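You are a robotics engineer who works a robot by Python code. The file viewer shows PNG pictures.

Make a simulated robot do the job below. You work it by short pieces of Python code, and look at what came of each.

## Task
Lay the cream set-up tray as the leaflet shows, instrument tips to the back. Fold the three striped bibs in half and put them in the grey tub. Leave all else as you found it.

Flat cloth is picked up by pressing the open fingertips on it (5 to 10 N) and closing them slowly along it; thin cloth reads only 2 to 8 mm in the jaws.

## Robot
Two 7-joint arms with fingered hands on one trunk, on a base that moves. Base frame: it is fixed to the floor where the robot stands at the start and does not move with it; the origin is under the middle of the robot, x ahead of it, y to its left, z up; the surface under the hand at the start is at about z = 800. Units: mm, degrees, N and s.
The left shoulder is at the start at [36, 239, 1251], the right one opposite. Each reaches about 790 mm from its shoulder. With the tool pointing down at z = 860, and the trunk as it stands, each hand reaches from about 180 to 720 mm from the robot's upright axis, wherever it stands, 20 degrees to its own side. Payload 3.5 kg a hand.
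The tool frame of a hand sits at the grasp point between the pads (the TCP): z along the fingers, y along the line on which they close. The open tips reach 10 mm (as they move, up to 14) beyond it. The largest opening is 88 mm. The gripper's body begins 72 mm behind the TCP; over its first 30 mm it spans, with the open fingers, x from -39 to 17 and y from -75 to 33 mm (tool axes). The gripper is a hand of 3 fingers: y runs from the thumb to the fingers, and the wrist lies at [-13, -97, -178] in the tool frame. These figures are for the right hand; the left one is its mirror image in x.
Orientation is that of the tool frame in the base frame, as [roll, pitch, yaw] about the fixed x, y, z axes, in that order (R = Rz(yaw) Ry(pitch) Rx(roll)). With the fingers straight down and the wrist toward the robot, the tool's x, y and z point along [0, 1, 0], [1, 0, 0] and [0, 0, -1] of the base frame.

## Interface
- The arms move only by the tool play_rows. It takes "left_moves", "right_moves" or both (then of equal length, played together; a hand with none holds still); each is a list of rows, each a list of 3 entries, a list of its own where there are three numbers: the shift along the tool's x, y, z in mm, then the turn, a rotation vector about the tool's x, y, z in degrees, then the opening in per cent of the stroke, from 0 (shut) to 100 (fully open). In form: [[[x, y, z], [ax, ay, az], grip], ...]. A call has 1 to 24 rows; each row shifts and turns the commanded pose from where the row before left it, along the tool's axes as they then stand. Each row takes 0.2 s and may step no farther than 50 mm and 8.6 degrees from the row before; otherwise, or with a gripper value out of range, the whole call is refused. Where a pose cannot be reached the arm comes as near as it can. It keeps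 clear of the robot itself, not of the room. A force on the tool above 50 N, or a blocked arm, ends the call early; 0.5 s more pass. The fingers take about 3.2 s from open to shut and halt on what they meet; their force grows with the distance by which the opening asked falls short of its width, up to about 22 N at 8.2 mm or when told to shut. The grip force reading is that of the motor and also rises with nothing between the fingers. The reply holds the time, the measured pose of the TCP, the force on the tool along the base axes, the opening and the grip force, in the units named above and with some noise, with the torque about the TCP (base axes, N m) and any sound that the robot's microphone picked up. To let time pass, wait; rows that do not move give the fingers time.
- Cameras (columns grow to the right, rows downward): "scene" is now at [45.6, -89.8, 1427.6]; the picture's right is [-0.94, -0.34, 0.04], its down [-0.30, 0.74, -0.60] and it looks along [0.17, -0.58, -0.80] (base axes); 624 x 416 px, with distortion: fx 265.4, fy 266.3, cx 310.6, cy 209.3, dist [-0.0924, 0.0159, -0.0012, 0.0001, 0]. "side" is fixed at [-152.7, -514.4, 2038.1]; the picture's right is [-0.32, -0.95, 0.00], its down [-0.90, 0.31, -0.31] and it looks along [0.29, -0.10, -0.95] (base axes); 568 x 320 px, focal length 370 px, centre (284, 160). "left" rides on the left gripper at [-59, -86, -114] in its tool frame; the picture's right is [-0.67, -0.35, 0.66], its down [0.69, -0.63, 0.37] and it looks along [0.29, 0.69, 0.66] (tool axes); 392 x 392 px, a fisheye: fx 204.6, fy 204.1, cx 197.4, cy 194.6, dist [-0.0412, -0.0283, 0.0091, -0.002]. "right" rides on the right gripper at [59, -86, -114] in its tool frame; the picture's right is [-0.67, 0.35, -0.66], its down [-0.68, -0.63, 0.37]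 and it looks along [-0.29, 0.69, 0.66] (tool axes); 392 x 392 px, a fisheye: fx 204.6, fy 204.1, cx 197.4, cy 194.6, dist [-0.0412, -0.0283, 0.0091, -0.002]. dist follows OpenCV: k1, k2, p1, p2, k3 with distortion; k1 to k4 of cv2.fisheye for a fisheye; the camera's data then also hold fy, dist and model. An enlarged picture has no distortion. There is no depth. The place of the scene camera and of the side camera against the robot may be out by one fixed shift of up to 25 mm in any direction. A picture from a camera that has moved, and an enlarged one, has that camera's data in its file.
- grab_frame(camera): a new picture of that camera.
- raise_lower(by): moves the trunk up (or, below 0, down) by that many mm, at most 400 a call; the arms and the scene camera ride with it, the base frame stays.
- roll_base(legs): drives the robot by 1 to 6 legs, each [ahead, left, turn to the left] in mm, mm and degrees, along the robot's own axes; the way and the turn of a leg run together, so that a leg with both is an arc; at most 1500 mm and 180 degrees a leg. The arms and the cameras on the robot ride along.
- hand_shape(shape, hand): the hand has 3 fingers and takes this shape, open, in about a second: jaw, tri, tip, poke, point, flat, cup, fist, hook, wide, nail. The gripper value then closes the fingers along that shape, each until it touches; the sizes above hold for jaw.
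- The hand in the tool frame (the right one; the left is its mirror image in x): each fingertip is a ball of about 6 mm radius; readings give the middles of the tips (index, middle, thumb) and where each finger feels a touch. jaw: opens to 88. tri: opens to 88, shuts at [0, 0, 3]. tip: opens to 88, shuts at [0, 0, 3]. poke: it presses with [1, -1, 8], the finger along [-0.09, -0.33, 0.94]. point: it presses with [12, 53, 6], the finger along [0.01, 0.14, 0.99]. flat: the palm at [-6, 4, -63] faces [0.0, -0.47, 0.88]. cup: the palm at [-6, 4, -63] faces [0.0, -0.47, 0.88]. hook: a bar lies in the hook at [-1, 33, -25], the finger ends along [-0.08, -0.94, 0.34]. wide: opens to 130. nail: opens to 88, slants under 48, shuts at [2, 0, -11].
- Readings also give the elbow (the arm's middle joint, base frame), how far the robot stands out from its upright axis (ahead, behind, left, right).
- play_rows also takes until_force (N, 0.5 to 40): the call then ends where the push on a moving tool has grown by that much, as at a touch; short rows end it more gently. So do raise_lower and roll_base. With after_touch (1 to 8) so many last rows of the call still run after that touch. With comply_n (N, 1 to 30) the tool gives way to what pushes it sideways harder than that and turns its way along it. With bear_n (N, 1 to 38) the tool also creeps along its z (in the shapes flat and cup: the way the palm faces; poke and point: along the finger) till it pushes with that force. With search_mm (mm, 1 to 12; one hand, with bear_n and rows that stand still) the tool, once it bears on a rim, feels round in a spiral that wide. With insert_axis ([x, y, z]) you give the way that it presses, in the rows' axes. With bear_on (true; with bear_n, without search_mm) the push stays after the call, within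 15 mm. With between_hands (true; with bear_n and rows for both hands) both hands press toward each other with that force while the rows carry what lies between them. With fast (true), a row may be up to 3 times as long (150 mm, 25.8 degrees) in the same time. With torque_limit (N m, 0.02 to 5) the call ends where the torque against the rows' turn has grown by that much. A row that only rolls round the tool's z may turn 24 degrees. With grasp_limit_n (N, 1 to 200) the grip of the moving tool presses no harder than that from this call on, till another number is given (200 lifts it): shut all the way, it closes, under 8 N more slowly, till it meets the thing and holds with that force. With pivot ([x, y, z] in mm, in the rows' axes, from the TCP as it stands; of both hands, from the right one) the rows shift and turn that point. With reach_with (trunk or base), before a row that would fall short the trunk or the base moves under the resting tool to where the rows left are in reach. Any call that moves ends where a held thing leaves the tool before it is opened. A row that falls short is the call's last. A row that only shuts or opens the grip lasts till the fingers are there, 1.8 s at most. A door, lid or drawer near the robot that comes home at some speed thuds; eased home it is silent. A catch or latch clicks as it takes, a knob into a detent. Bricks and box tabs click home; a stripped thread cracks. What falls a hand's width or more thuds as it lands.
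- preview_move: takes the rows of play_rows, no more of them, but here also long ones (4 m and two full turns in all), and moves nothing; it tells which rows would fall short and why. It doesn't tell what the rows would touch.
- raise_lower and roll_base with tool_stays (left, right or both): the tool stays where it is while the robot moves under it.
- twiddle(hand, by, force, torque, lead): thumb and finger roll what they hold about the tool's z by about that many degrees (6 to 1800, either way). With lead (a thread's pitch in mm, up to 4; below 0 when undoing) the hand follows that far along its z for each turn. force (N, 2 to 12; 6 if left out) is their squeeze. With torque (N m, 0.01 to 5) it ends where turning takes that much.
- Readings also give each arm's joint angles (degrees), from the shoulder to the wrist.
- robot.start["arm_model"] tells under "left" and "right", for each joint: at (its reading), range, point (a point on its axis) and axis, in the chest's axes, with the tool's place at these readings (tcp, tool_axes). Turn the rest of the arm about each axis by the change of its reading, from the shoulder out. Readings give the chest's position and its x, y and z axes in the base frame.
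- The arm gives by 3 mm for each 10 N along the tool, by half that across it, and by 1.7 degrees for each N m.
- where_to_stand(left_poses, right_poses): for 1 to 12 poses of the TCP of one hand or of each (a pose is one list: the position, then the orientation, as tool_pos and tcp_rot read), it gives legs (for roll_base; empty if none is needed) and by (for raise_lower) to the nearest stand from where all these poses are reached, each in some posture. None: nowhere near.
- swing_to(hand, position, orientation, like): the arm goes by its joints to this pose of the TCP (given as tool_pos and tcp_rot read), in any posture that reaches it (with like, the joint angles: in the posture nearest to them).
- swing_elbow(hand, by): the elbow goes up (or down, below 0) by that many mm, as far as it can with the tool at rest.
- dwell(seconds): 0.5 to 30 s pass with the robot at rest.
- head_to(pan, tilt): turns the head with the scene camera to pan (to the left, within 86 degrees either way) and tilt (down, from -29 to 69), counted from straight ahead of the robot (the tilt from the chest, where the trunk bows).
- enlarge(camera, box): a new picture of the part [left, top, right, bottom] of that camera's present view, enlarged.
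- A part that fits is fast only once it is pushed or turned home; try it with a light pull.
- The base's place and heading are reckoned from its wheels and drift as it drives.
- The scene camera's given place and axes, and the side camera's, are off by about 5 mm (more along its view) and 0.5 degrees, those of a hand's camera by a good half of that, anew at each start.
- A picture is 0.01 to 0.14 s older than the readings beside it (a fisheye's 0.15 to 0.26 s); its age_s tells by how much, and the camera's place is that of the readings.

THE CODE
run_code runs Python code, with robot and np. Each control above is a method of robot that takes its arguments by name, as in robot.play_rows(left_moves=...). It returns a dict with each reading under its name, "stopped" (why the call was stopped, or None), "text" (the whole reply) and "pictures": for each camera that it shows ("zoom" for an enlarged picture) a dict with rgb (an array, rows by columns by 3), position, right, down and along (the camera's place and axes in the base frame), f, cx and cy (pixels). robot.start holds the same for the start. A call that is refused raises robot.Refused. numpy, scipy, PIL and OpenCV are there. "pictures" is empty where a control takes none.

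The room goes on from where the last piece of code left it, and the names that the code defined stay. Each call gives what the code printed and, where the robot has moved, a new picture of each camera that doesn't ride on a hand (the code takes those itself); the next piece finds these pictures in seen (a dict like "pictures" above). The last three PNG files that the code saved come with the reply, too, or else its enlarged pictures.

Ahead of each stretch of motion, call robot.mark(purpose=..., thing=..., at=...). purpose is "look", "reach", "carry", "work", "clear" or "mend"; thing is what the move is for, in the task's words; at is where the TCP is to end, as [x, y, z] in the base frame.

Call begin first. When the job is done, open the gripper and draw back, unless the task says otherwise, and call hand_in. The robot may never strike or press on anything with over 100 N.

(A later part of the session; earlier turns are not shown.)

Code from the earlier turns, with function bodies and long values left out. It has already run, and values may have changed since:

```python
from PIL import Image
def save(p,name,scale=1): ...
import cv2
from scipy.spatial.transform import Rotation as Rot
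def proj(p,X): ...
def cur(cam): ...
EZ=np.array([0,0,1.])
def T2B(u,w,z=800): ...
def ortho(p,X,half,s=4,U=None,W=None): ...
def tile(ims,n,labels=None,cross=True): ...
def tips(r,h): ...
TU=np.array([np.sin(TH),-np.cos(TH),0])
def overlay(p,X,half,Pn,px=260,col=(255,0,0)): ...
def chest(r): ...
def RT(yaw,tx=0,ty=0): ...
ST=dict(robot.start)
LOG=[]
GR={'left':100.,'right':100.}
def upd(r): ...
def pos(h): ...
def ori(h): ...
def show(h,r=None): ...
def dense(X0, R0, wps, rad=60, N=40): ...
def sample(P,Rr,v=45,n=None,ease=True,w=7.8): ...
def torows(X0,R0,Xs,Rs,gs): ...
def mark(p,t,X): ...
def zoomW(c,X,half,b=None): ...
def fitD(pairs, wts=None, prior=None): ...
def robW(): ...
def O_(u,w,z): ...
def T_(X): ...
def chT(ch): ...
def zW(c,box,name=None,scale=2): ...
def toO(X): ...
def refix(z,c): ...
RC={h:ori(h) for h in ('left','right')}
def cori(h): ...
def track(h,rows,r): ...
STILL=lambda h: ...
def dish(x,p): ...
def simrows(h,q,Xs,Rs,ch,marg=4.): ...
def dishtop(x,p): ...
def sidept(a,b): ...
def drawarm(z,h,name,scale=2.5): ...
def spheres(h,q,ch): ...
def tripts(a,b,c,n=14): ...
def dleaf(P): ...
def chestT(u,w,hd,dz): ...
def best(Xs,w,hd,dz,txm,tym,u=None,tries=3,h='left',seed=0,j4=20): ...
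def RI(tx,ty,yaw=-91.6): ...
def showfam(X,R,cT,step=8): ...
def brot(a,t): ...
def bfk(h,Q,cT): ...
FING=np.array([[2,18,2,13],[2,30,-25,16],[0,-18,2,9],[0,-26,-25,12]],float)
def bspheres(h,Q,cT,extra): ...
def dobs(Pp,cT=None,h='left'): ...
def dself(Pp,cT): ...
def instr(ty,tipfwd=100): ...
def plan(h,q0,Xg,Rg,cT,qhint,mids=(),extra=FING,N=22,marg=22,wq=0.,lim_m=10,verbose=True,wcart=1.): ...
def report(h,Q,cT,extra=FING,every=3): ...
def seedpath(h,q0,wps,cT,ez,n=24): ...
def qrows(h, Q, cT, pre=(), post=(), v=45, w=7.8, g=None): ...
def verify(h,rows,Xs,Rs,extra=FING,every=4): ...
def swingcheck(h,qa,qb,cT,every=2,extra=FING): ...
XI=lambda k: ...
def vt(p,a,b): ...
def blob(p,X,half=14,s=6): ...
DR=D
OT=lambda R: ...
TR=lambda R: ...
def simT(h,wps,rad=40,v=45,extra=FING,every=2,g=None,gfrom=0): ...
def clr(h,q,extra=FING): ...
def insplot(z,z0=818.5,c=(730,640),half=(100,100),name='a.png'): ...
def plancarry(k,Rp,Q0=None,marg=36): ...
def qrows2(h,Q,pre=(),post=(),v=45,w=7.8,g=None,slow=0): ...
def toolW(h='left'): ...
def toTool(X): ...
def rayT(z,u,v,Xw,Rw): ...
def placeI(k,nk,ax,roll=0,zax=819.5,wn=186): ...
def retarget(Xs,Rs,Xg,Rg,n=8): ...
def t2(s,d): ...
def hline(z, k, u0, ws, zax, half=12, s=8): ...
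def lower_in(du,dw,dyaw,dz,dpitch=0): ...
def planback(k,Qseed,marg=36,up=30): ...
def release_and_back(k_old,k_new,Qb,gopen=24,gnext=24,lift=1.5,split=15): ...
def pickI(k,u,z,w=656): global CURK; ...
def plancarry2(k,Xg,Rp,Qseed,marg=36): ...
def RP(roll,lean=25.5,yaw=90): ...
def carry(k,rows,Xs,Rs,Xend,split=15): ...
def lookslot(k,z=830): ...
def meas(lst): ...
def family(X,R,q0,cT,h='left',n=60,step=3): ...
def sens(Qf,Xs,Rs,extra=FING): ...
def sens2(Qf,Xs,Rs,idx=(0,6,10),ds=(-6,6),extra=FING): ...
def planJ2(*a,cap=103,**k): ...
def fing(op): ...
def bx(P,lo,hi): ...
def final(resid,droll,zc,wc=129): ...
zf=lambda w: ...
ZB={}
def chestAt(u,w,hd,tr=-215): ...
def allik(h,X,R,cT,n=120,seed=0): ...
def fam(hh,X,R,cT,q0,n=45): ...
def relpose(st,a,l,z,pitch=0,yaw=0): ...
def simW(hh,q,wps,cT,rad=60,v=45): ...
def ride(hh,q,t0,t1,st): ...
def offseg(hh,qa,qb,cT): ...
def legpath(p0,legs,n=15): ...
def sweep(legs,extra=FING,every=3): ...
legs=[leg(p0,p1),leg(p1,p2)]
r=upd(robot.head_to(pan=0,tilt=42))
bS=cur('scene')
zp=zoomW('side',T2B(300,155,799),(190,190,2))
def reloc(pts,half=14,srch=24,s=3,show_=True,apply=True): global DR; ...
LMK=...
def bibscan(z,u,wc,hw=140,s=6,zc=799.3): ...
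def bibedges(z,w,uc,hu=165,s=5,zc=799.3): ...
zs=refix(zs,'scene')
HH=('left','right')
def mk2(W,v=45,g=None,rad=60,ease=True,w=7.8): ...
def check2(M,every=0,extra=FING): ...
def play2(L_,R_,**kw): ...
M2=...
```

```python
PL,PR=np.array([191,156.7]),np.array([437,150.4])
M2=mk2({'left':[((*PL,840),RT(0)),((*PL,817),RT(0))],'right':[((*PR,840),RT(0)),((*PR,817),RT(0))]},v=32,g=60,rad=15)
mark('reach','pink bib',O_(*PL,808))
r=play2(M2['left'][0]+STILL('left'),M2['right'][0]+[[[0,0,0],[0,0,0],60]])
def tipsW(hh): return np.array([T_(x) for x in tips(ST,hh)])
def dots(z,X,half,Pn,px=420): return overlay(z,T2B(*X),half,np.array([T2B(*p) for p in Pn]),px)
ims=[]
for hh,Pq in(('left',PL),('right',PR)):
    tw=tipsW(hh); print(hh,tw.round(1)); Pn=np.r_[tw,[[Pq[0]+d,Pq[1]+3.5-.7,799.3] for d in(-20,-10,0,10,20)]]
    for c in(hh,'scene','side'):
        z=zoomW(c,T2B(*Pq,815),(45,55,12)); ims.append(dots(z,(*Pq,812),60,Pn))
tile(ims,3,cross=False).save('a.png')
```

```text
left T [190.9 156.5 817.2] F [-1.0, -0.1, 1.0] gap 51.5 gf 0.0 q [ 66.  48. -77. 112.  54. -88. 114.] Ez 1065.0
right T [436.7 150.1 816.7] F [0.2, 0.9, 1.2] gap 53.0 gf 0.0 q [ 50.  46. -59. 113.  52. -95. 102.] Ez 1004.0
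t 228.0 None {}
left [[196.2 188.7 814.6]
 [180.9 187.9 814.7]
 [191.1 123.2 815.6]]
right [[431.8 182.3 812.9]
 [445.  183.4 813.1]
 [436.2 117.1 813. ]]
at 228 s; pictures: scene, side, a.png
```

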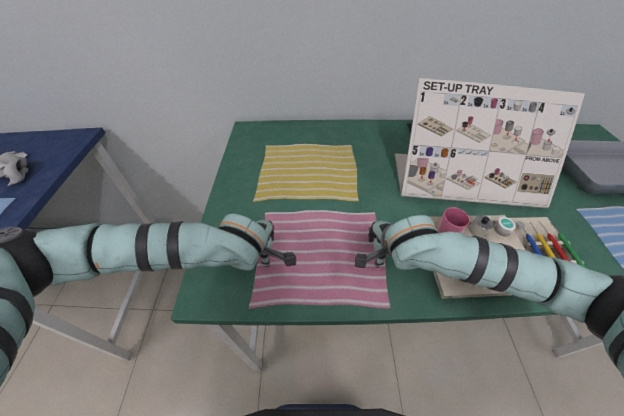

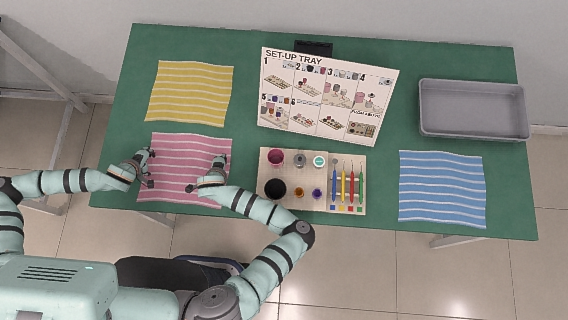

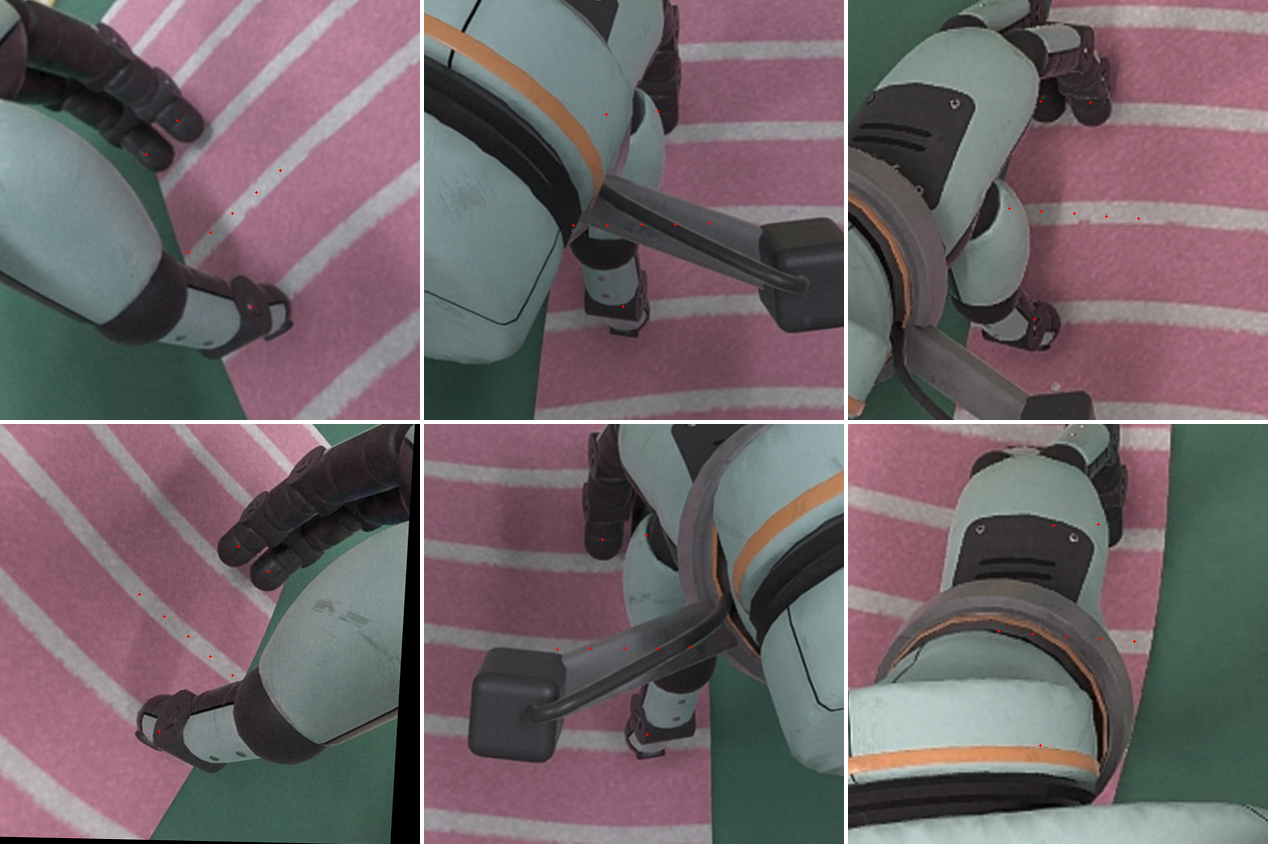

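```python
mark('work','pink bib',O_(*PL,808))
Z=lambda g,n=1:[[[0,0,0],[0,0,0],g] for _ in range(n)]
r=play2([[[0,0,4],[0,0,0],60]]+Z(60,3),[[[0,0,3],[0,0,0],60]]+Z(60,3),bear_n=7)
print(r['text'][:1500]); print(tipsW('left').round(1),tipsW('right').round(1))
```

```text
left T [191.1 156.2 809.8] F [-2.0, 1.5, 8.2] gap 51.7 gf 0.0 q [ 65.  48. -78. 110.  53. -87. 113.] Ez 1060.0
right T [437.  150.3 809.5] F [-0.3, 0.5, 4.6] gap 53.3 gf 0.0 q [ 49.  45. -59. 112.  51. -94. 101.] Ez 1001.0
t 229.3 None {'left_mean force': [-1.47, 0.07, 4.87], 'right_mean force': [-0.02, 0.6, 2.21]}
clock: 229.3
left_tool_pos: [355.8, -201.3, 810.2]
left_tcp_rot: [179.8, -0.2, 66.6]
left_force: [-2.0, 1.5, 8.2]
left_mean force: [-1.47, 0.07, 4.87]
left_wrist_torque: [-0.01, -0.15, 0.44]
left_finger_gap: 51.7
left_grip_force: 0.0
left_shape: jaw
left_fingertips: [[-5.3, 32.2, 2.7], [9.1, 31.6, 3.1], [-0.3, -33.3, 1.5]]
left_joint angles: [64.9, 47.7, -77.6, 110.5, 53.3, -87.4, 113.3]
left_elbow: [299.0, 126.0, 1060.0]
right_tool_pos: [252.4, -424.5, 809.9]
right_tcp_rot: [179.8, -0.2, 66.2]
right_force: [-0.3, 0.5, 4.6]
right_mean force: [-0.02, 0.6, 2.21]
right_wrist_torque: [-0.1, -0.06, -0.08]
right_finger_gap: 53.3
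right_grip_force: 0.0
right_shape: jaw
right_fingertips: [[5.0, 32.2, 3.8], [-8.6, 32.2, 2.8], [0.6, -34.1, 2.3]]
right_joint angles: [49.1, 45.3, -59.0, 112.1, 50.6, -93.6, 101.3]
right_elbow: [-61.0, -585.0, 1001.0]
left joints allow a turn about the tool's z of: [50.0, -50.0]
right joints allow a turn about the tool's z of: [50.0, -300.0]
trunk travel left (down, up): [-233.0, 222.0]
robot x, y, heading: [-142.3, -109.2, -24.0]
stands out: [550.0, 250.0, 460.0, 470.0]
chest position: [-130.6, -113.5, 1155.5]
chest axes: [[0.9072, -0.399, -0.1332], [0.4025, 0.9154, -0.0001], [0.122, -0.0535, 0.9911]]
head pan, tilt: [-0.1, 41.9]
[[196.3 188.5 807.2]
 [181.9 187.8 806.8]
 [191.4 122.9 808.2]] [[432.1 182.6 805.8]
 [445.8 182.5 806.8]
 [436.2 116.3 807.1]]
at 229 s; pictures: scene, side
```

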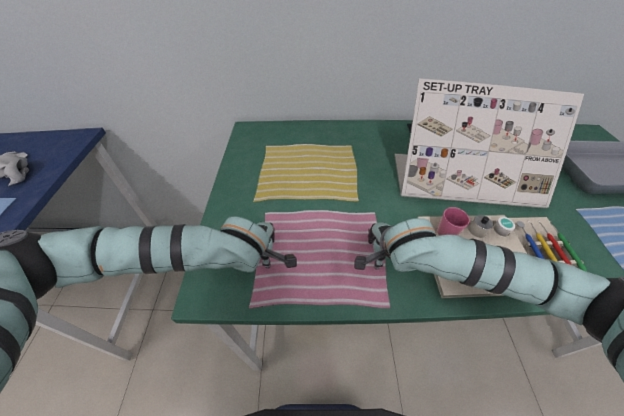

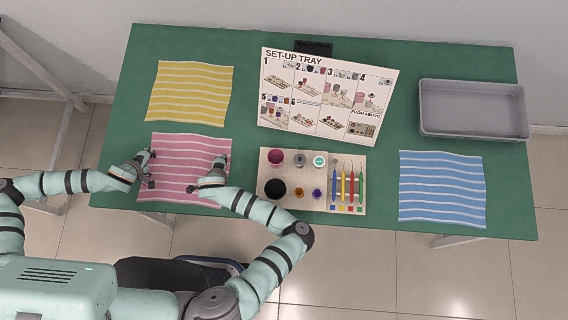

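```python
def closing(g0=60,step=5):
    return [[[0,0,0],[0,0,0],float(g)] for g in list(np.arange(g0-step,0,-step))+[0,0]]
print(np.degrees(Rot.from_matrix(RT(0).T@RT(0,-1)).as_rotvec()))
L_=[[[0,0,0],[-1,0,0],60]]+Z(60,1)+closing(); R_=Z(60,2)+closing()
r=play2(L_,R_,bear_n=7,grasp_limit_n=15)
print(ST['left_fingertips'],ST['right_fingertips'])
def look2(c=(314,153,805),half=(190,150,10)):
    save(zoomW('scene',T2B(*c),half),'a.png',2)
    tile([np.array(Image.fromarray(zW(hh,[120,120,330,330] if hh=='left' else [62,120,272,330])['rgb'].astype(np.uint8)).resize((600,600),Image.LANCZOS)) for hh in HH],2,cross=False).save('b.png')
    save(zoomW('side',T2B(*c),half),'c.png',2)
look2()
```

```text
[-1.  0.  0.]
left T [191.1 157.  808.8] F [0.7, -2.1, 7.5] gap 10.1 gf 15.0 q [ 64.  48. -78. 111.  52. -87. 114.] Ez 1057.0
right T [436.3 151.1 808.9] F [3.1, 1.5, 7.4] gap 9.0 gf 14.3 q [ 49.  45. -59. 112.  50. -93. 101.] Ez 1000.0
t 235.2 None {'left_mean force': [-1.62, -0.61, 6.62], 'right_mean force': [2.2, 0.22, 6.75]}
[[-5.1, 9.3, 1.9], [8.7, 9.3, 2.4], [-0.7, -3.5, 0.5]] [[4.0, 10.1, 3.3], [-9.1, 9.6, 1.7], [0.4, -2.8, 0.7]]
at 235 s; pictures: scene, side, a.png, b.png, c.png
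```

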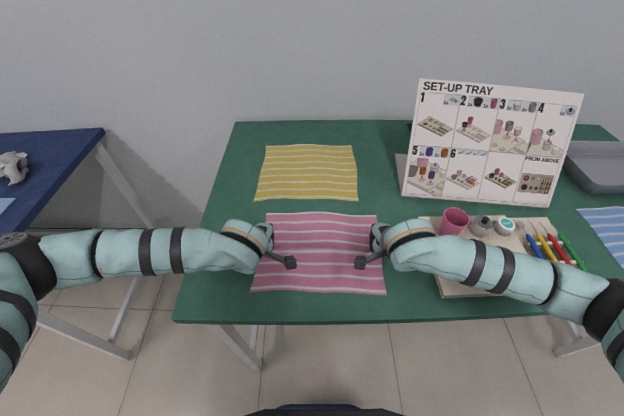

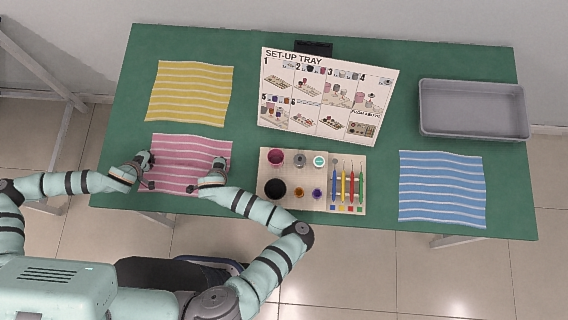

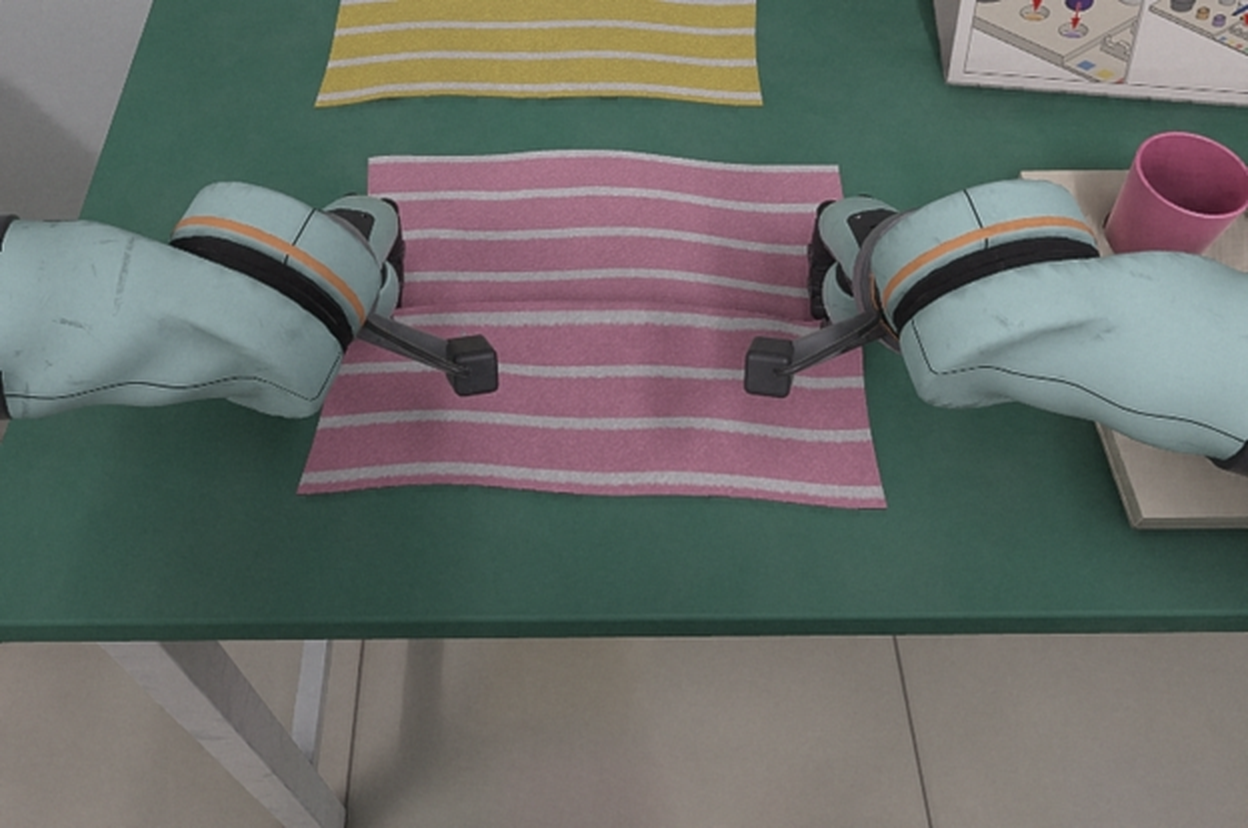

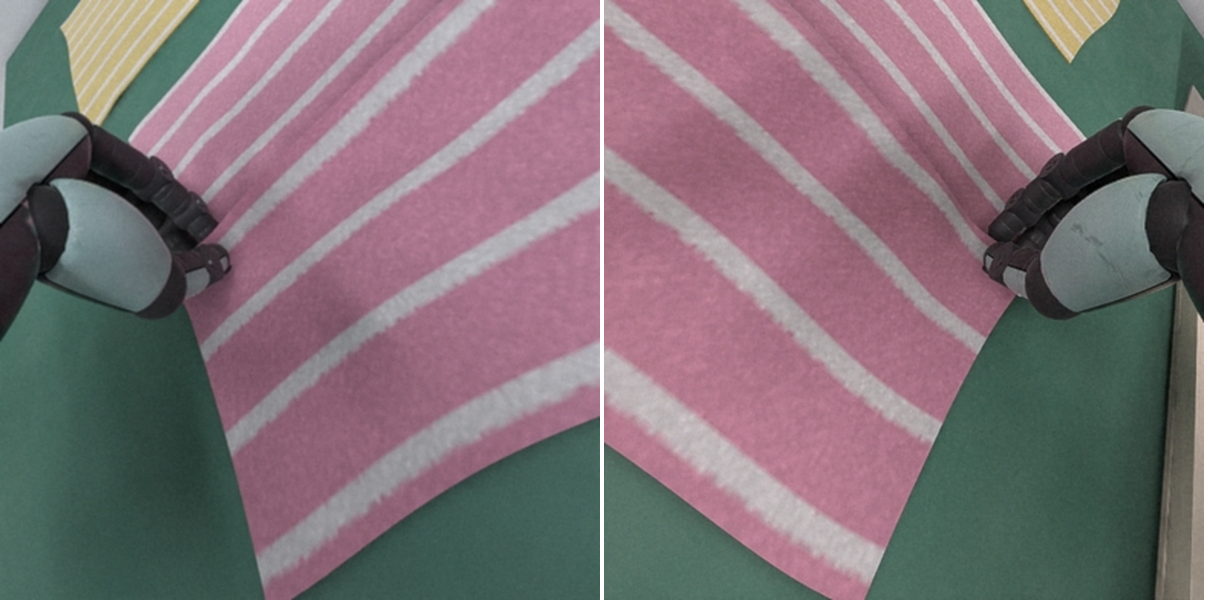

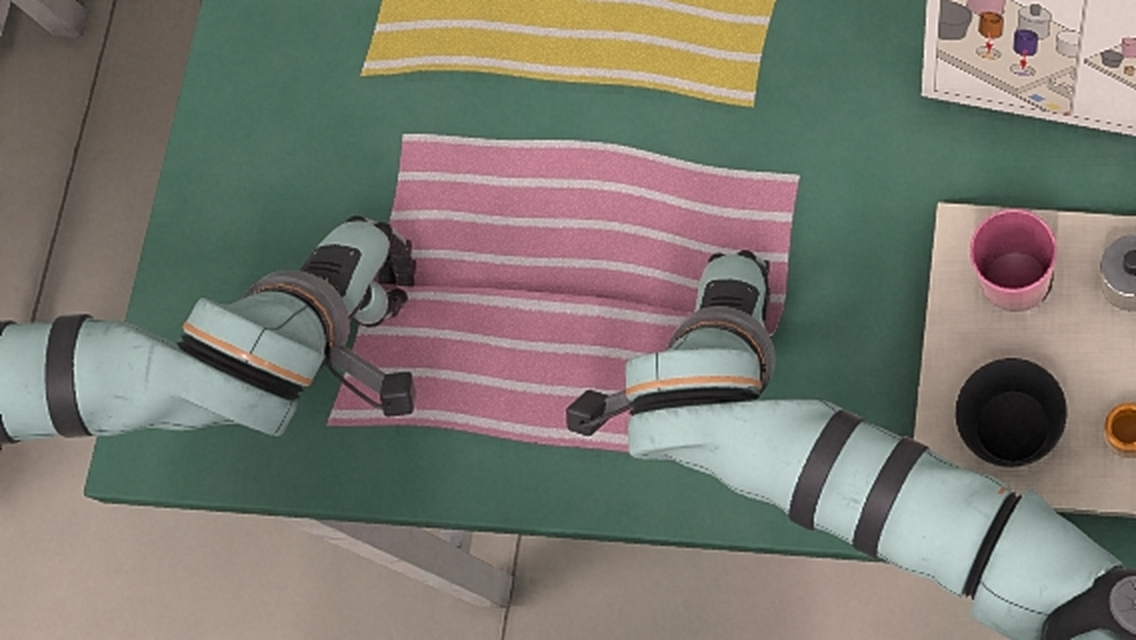

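```python
zq=zoomW('scene',T2B(314,160,800),(170,140,2))
print([bibscan(zq,u,160,hw=135)[:2] for u in(240,314,390)],[bibscan(ZB['pink'],u,155)[:2] for u in(240,314)])
XL,XR=T_(pos('left')),T_(pos('right'))
W={'left':[((XL[0],XL[1],830),RT(0,-1)),((XL[0]-.5,155,1025),RT(0,-3))],'right':[((XR[0],XR[1],830),RT(0)),((XR[0]+.5,155,1025),RT(0,-3))]}
M2=mk2(W,v=26,rad=10)
if check2(M2):
    mark('work','pink bib',O_(*W['left'][-1][0]))
    r=play2(M2['left'][0]+Z(0),M2['right'][0]+Z(0))
    look2((314,155,960),(190,100,80))
```

```text
[(np.float64(65.1), np.float64(280.2)), (np.float64(58.8), np.float64(283.4)), (np.float64(55.4), np.float64(272.1))] [(np.float64(33.9), np.float64(283.6)), (np.float64(30.9), np.float64(288.8))]
left 10 rows, end [  87.   58.  -66.  123.   89. -105.  117.] elbow z min 1061
  min clearance 7 (knot 0, sphere 22), arm 147, self 187, joint margin 21, TCP way 205
right 10 rows, end [  71.   54.  -47.  123.   90. -119.  113.] elbow z min 1006
  min clearance 7 (knot 0, sphere 22), arm 121, self 191, joint margin 21, TCP way 204
preview in reach
left T [ 190.6  155.1 1021.9] F [-1.0, -0.4, -1.6] gap 5.1 gf 15.0 q [  87.   59.  -66.  123.   88. -105.  117.] Ez 1188.1
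right T [ 437.7  154.8 1021.9] F [-0.2, 1.2, -2.0] gap 5.0 gf 14.9 q [  71.   54.  -47.  124.   90. -119.  113.] Ez 1119.0
t 237.6 None {}
at 239 s; pictures: scene, side, a.png, b.png, c.png
```

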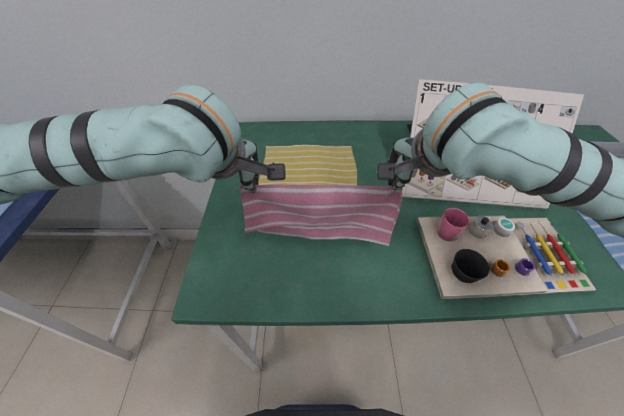

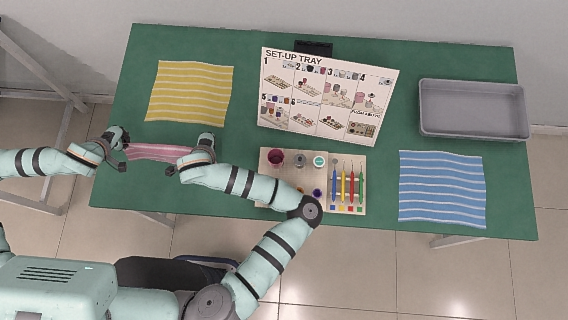

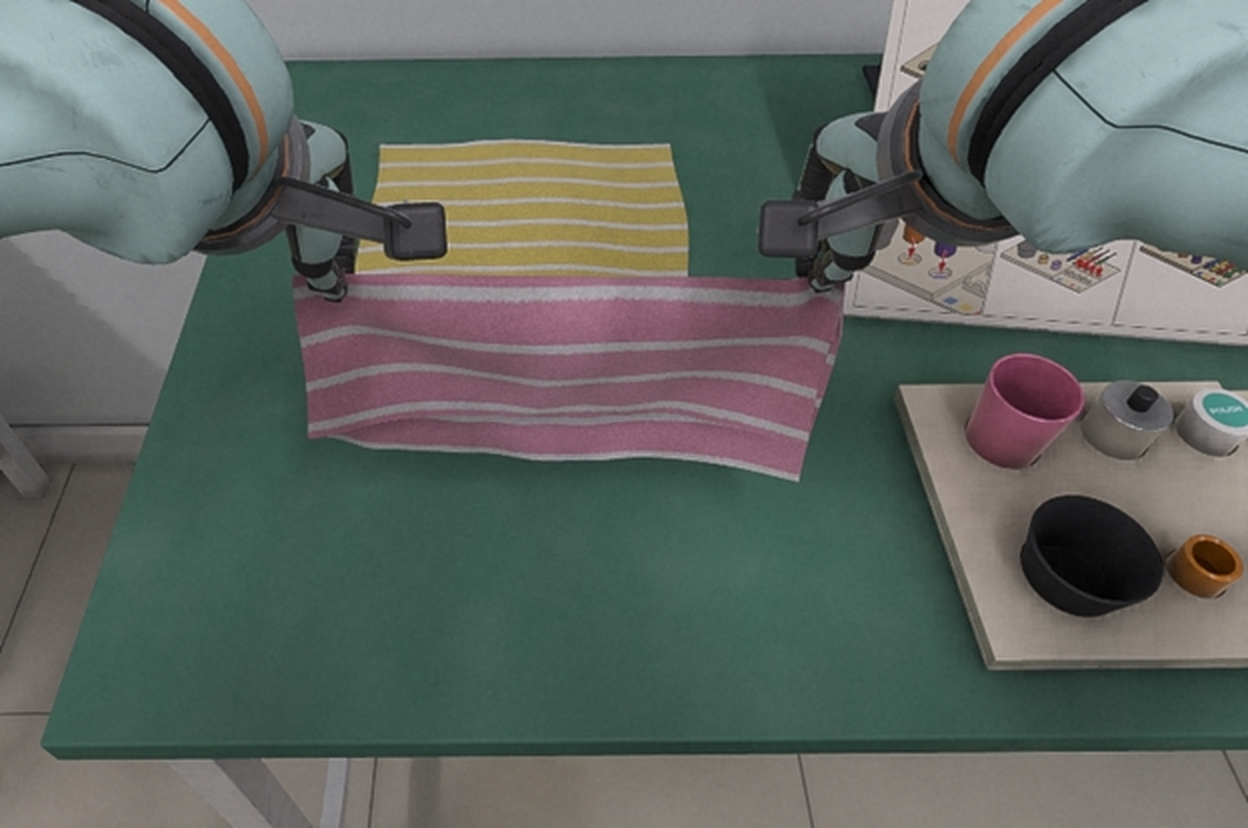

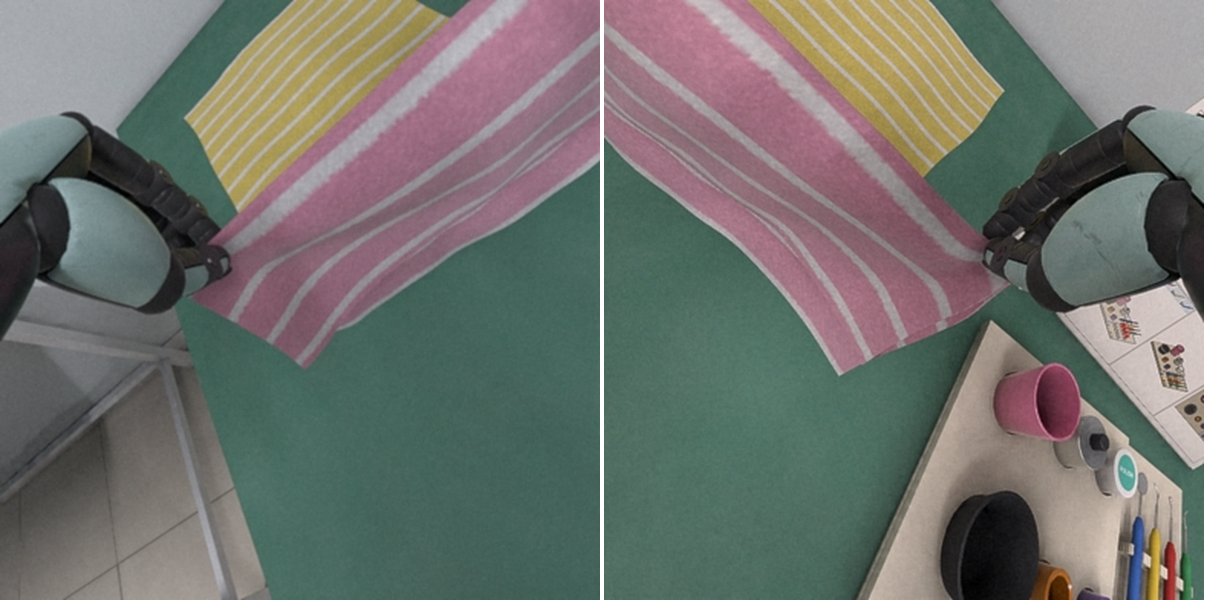

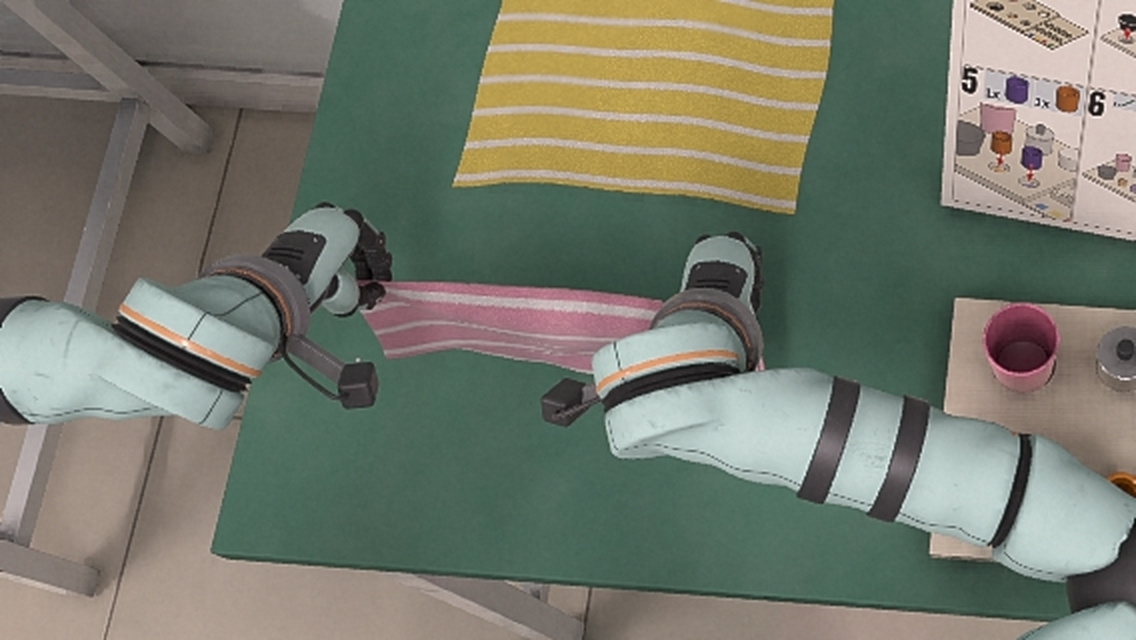

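```python
zl=zW('left',[150,150,330,330],'a.png',2); zr=zW('right',[62,150,242,330],'b.png',2)
zs=zoomW('scene',T2B(314,155,955),(160,30,80)); 
im=ortho(zs,T2B(314,157,950),(170,95),3.4,U=TU,W=EZ); Image.fromarray(im).save('c.png')
for L_ in LOG[-5:]: print(L_['clock'],L_['left_wrist_torque'],L_['right_wrist_torque'],L_['left_force'],L_['right_force'])
print(ST['left_fingertips'],ST['right_fingertips'])
```

```text
226.3 [-0.19, -0.15, 0.09] [0.0, 0.17, -0.19] [-0.6, 0.2, -0.7] [0.5, 1.1, -0.7]
228.0 [0.0, -0.03, 0.27] [-0.09, 0.21, -0.07] [-1.0, -0.1, 1.0] [0.2, 0.9, 1.2]
229.3 [-0.01, -0.15, 0.44] [-0.1, -0.06, -0.08] [-2.0, 1.5, 8.2] [-0.3, 0.5, 4.6]
235.2 [0.0, -0.2, 0.21] [-0.17, -0.1, -0.16] [0.7, -2.1, 7.5] [3.1, 1.5, 7.4]
237.6 [-0.07, -0.23, 0.09] [-0.2, -0.13, -0.12] [-1.0, -0.4, -1.6] [-0.2, 1.2, -2.0]
[[-2.7, 7.5, 3.1], [9.4, 8.6, 3.0], [-1.1, -3.1, 1.2]] [[5.9, 7.2, 2.8], [-8.9, 5.5, 2.1], [1.3, -1.4, 0.5]]
at 239 s; pictures: a.png, b.png, c.png
```

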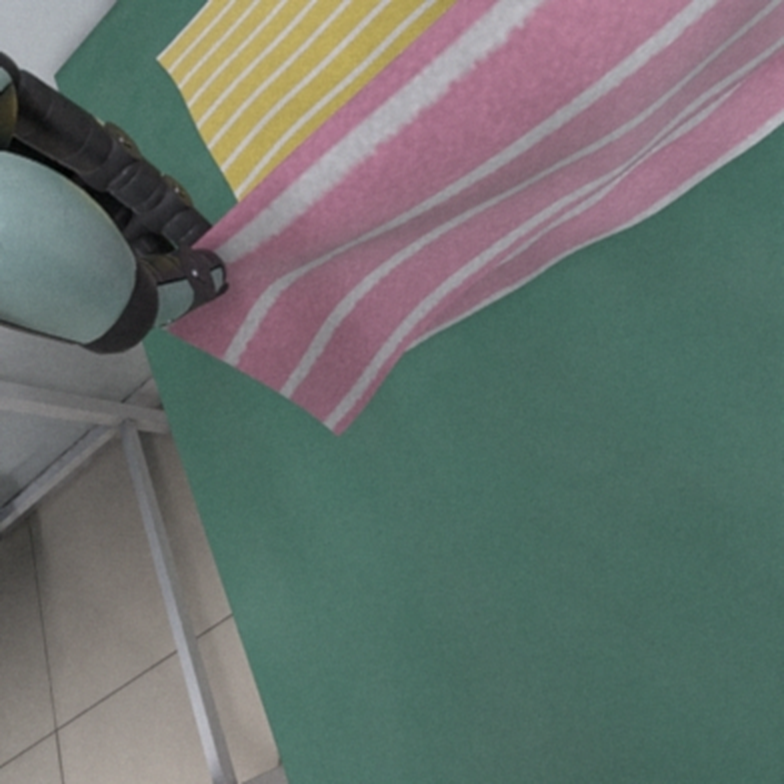

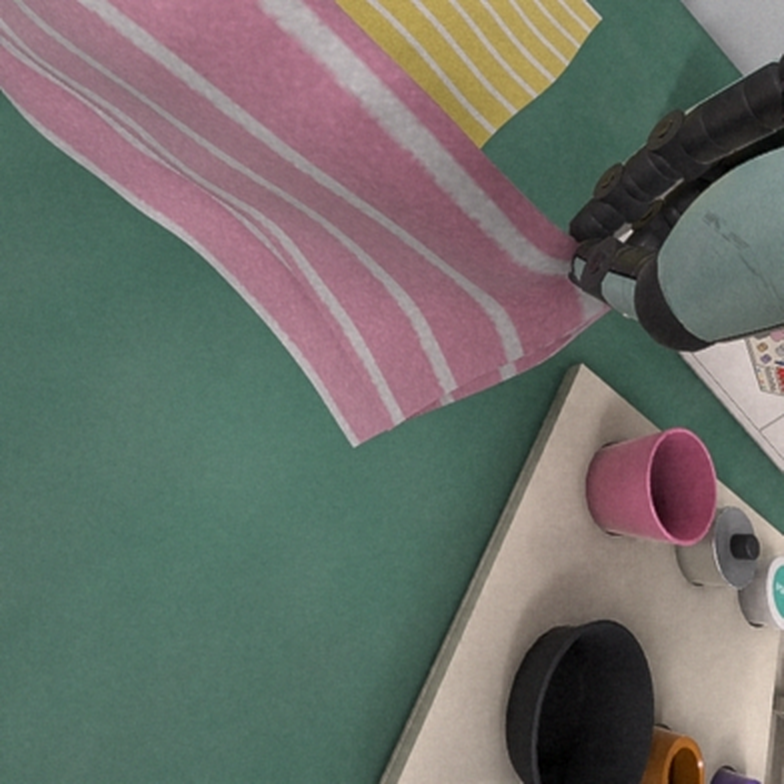

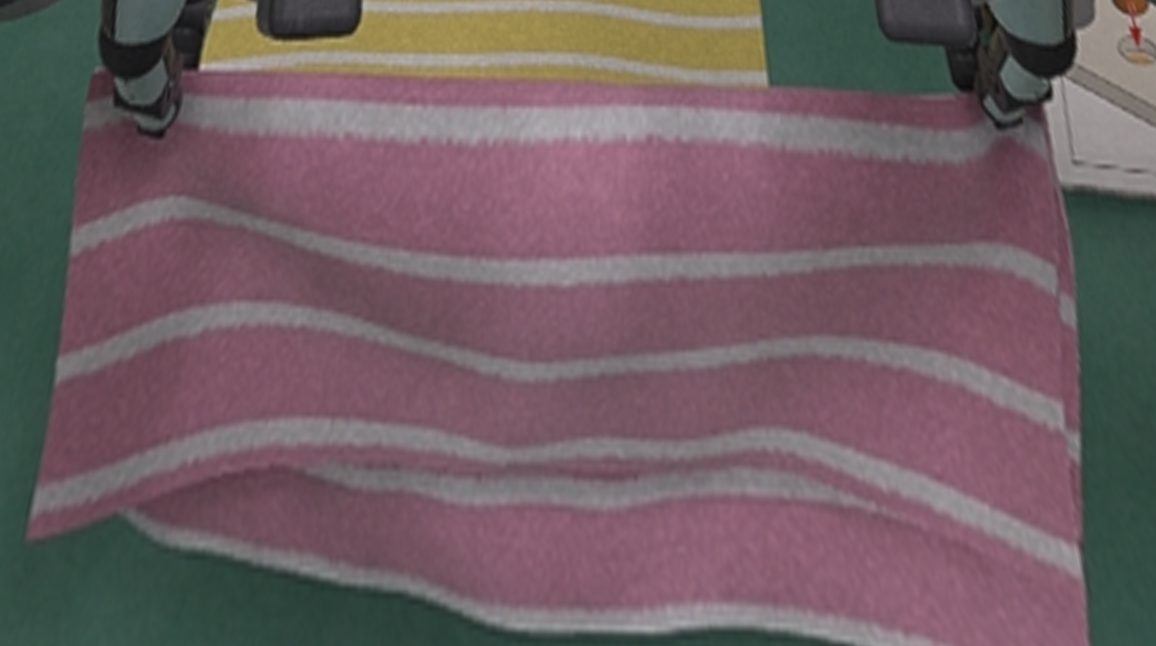

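```python
uL,uR=190.6,437.7
def both(path,uL,uR,dw=(0,0)):
    return {'left':[((uL,w+dw[0],z),RT(0,p)) for w,z,p in path],'right':[((uR,w+dw[1],z),RT(0,p)) for w,z,p in path]}
W=both([(262,972,-3),(195,905,-3),(140,852,-3),(95,817,-2)],uL,uR)
M2=mk2(W,v=24,rad=[35,30,30])
print(np.round([T_(x) for x in M2['left'][1]])[:,1:].tolist())
if check2(M2):
    mark('mend','pink bib',O_(*W['left'][-1][0]))
    r=play2(M2['left'][0]+Z(0),M2['right'][0]+Z(0))
    look2((314,160,805),(190,130,10))
```

```text
[[164.0, 1018.0], [183.0, 1009.0], [204.0, 999.0], [224.0, 990.0], [243.0, 978.0], [245.0, 957.0], [230.0, 940.0], [214.0, 924.0], [198.0, 908.0], [182.0, 892.0], [165.0, 877.0], [149.0, 861.0], [132.0, 846.0], [114.0, 832.0], [101.0, 822.0], [95.0, 817.0]]
left 16 rows, end [  60.   49.  -78.  124.   51. -100.  124.] elbow z min 1043
  min clearance 4 (knot 15, sphere 22), arm 143, self 162, joint margin 20, TCP way 315
right 16 rows, end [  41.   47.  -58.  125.   47. -103.  107.] elbow z min 983
  min clearance 4 (knot 15, sphere 22), arm 130, self 161, joint margin 19, TCP way 315
preview in reach
left T [190.3  94.3 817.2] F [-0.9, -1.6, -0.4] gap 5.1 gf 15.2 q [  59.   50.  -77.  124.   51. -100.  124.] Ez 1044.0
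right T [437.7  94.2 817.1] F [0.9, 0.8, 0.4] gap 5.0 gf 15.2 q [  42.   46.  -58.  125.   48. -104.  108.] Ez 983.0
t 242.6 None {}
at 243 s; pictures: scene, side, a.png, b.png, c.png
```

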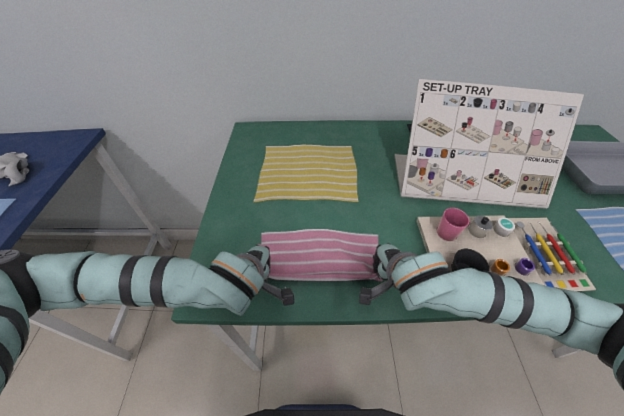

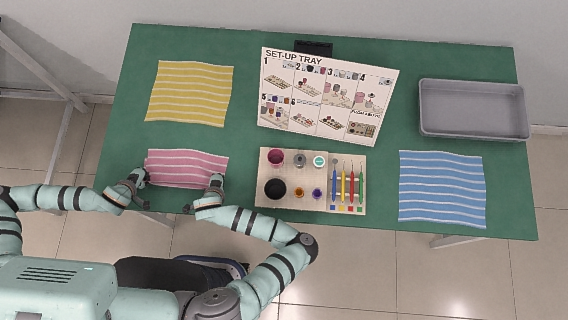

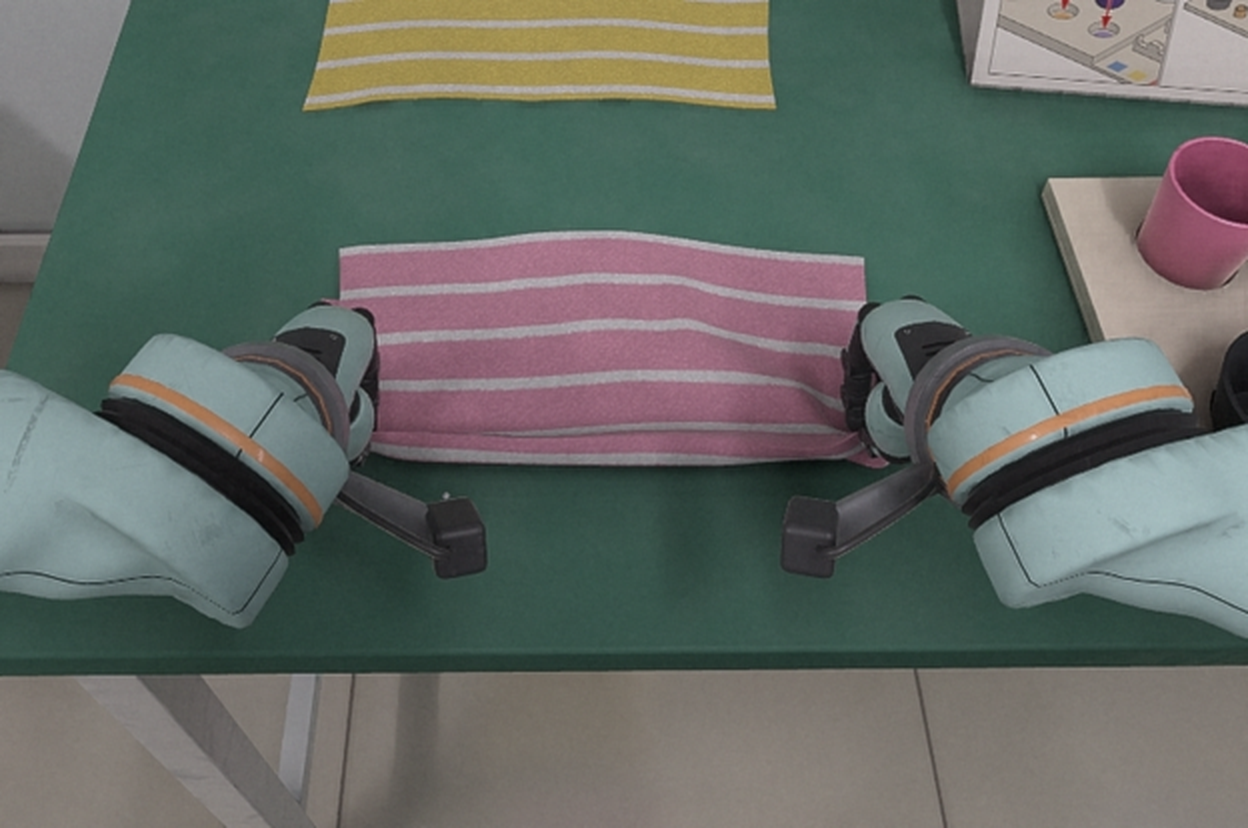

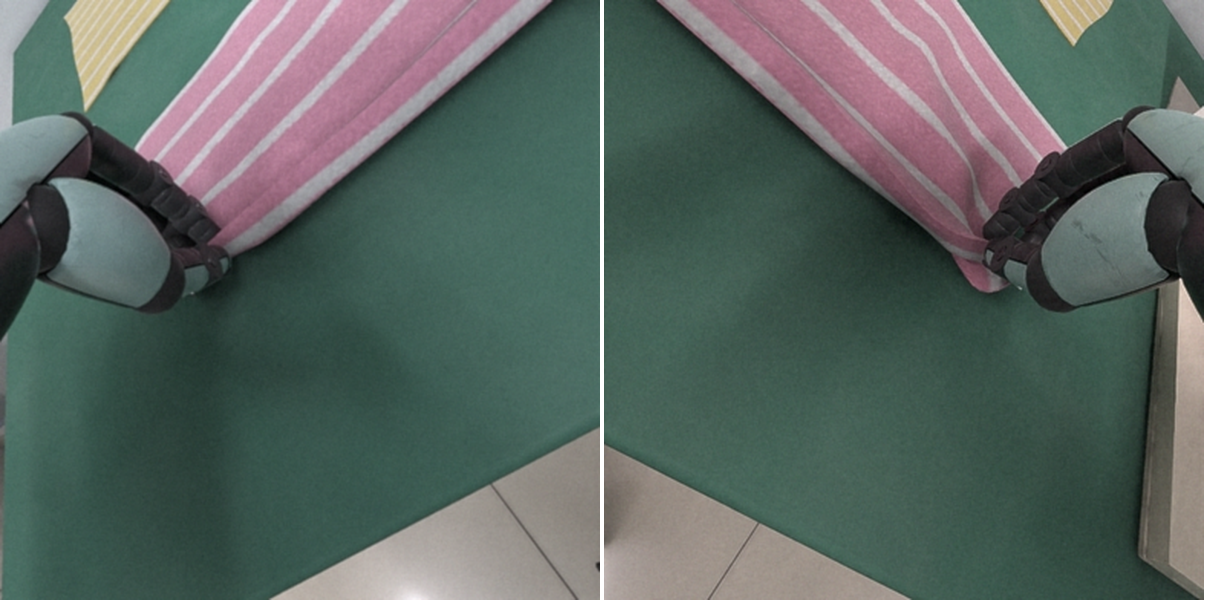

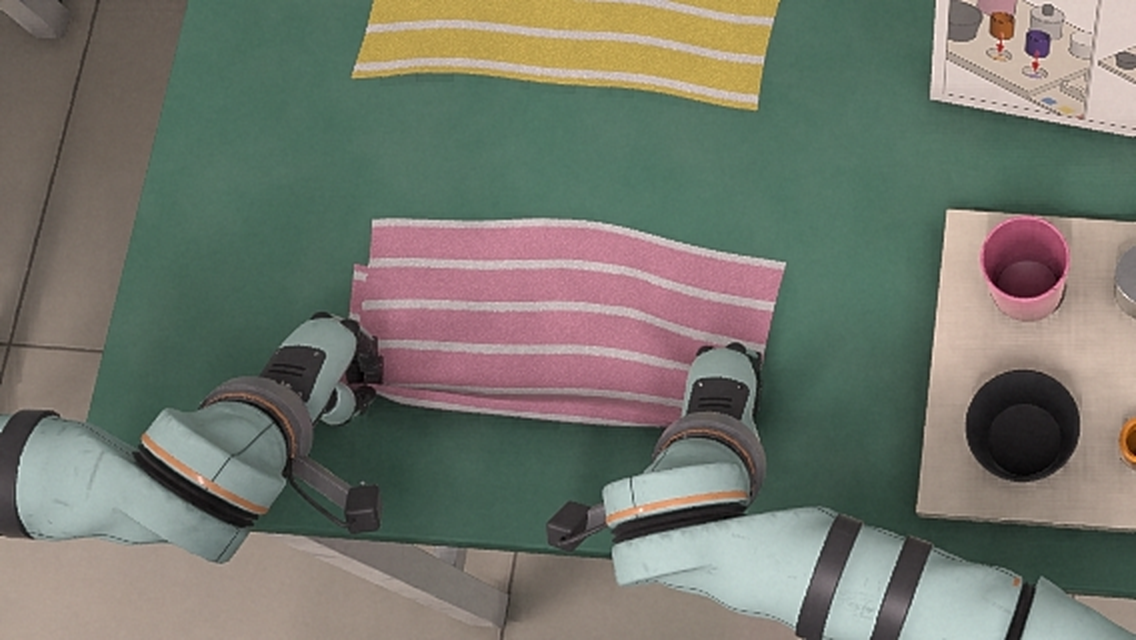

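```python
mark('mend','pink bib',O_(uL,94,826))
rows=Z(30)+[[[0,0,-4],[0,0,0],55],[[0,0,-4],[0,0,0],80]]+Z(80,3)
r=play2(rows,rows)
look2((314,150,805),(190,110,10))
zq=zoomW('side',T2B(314,160,801),(170,110,2)); zq2=zoomW('scene',T2B(314,160,801),(170,110,2))
tile([ortho(z,T2B(314,160,802),(175,100),3) for z in(zq,zq2)],1).save('c.png')
print(ST['left_fingertips'],ST['right_fingertips'])
```

```text
left T [190.1  94.4 824.6] F [-2.1, -0.6, -2.2] gap 70.2 gf 0.0 q [  60.   50.  -76.  125.   53. -101.  124.] Ez 1048.0
right T [438.1  94.1 824.4] F [0.5, 2.0, -1.3] gap 71.4 gf 0.1 q [  42.   47.  -57.  126.   49. -105.  108.] Ez 985.0
t 244.7 None {'left_mean force': [-2.1, -0.76, -2.08], 'right_mean force': [0.23, 2.03, -1.27]}
[[-5.1, 41.2, 3.4], [8.7, 41.1, 3.6], [-0.5, -41.1, 1.7]] [[5.2, 41.6, 3.9], [-8.6, 41.0, 4.4], [0.2, -41.7, 3.4]]
at 245 s; pictures: scene, side, a.png, b.png, c.png
```

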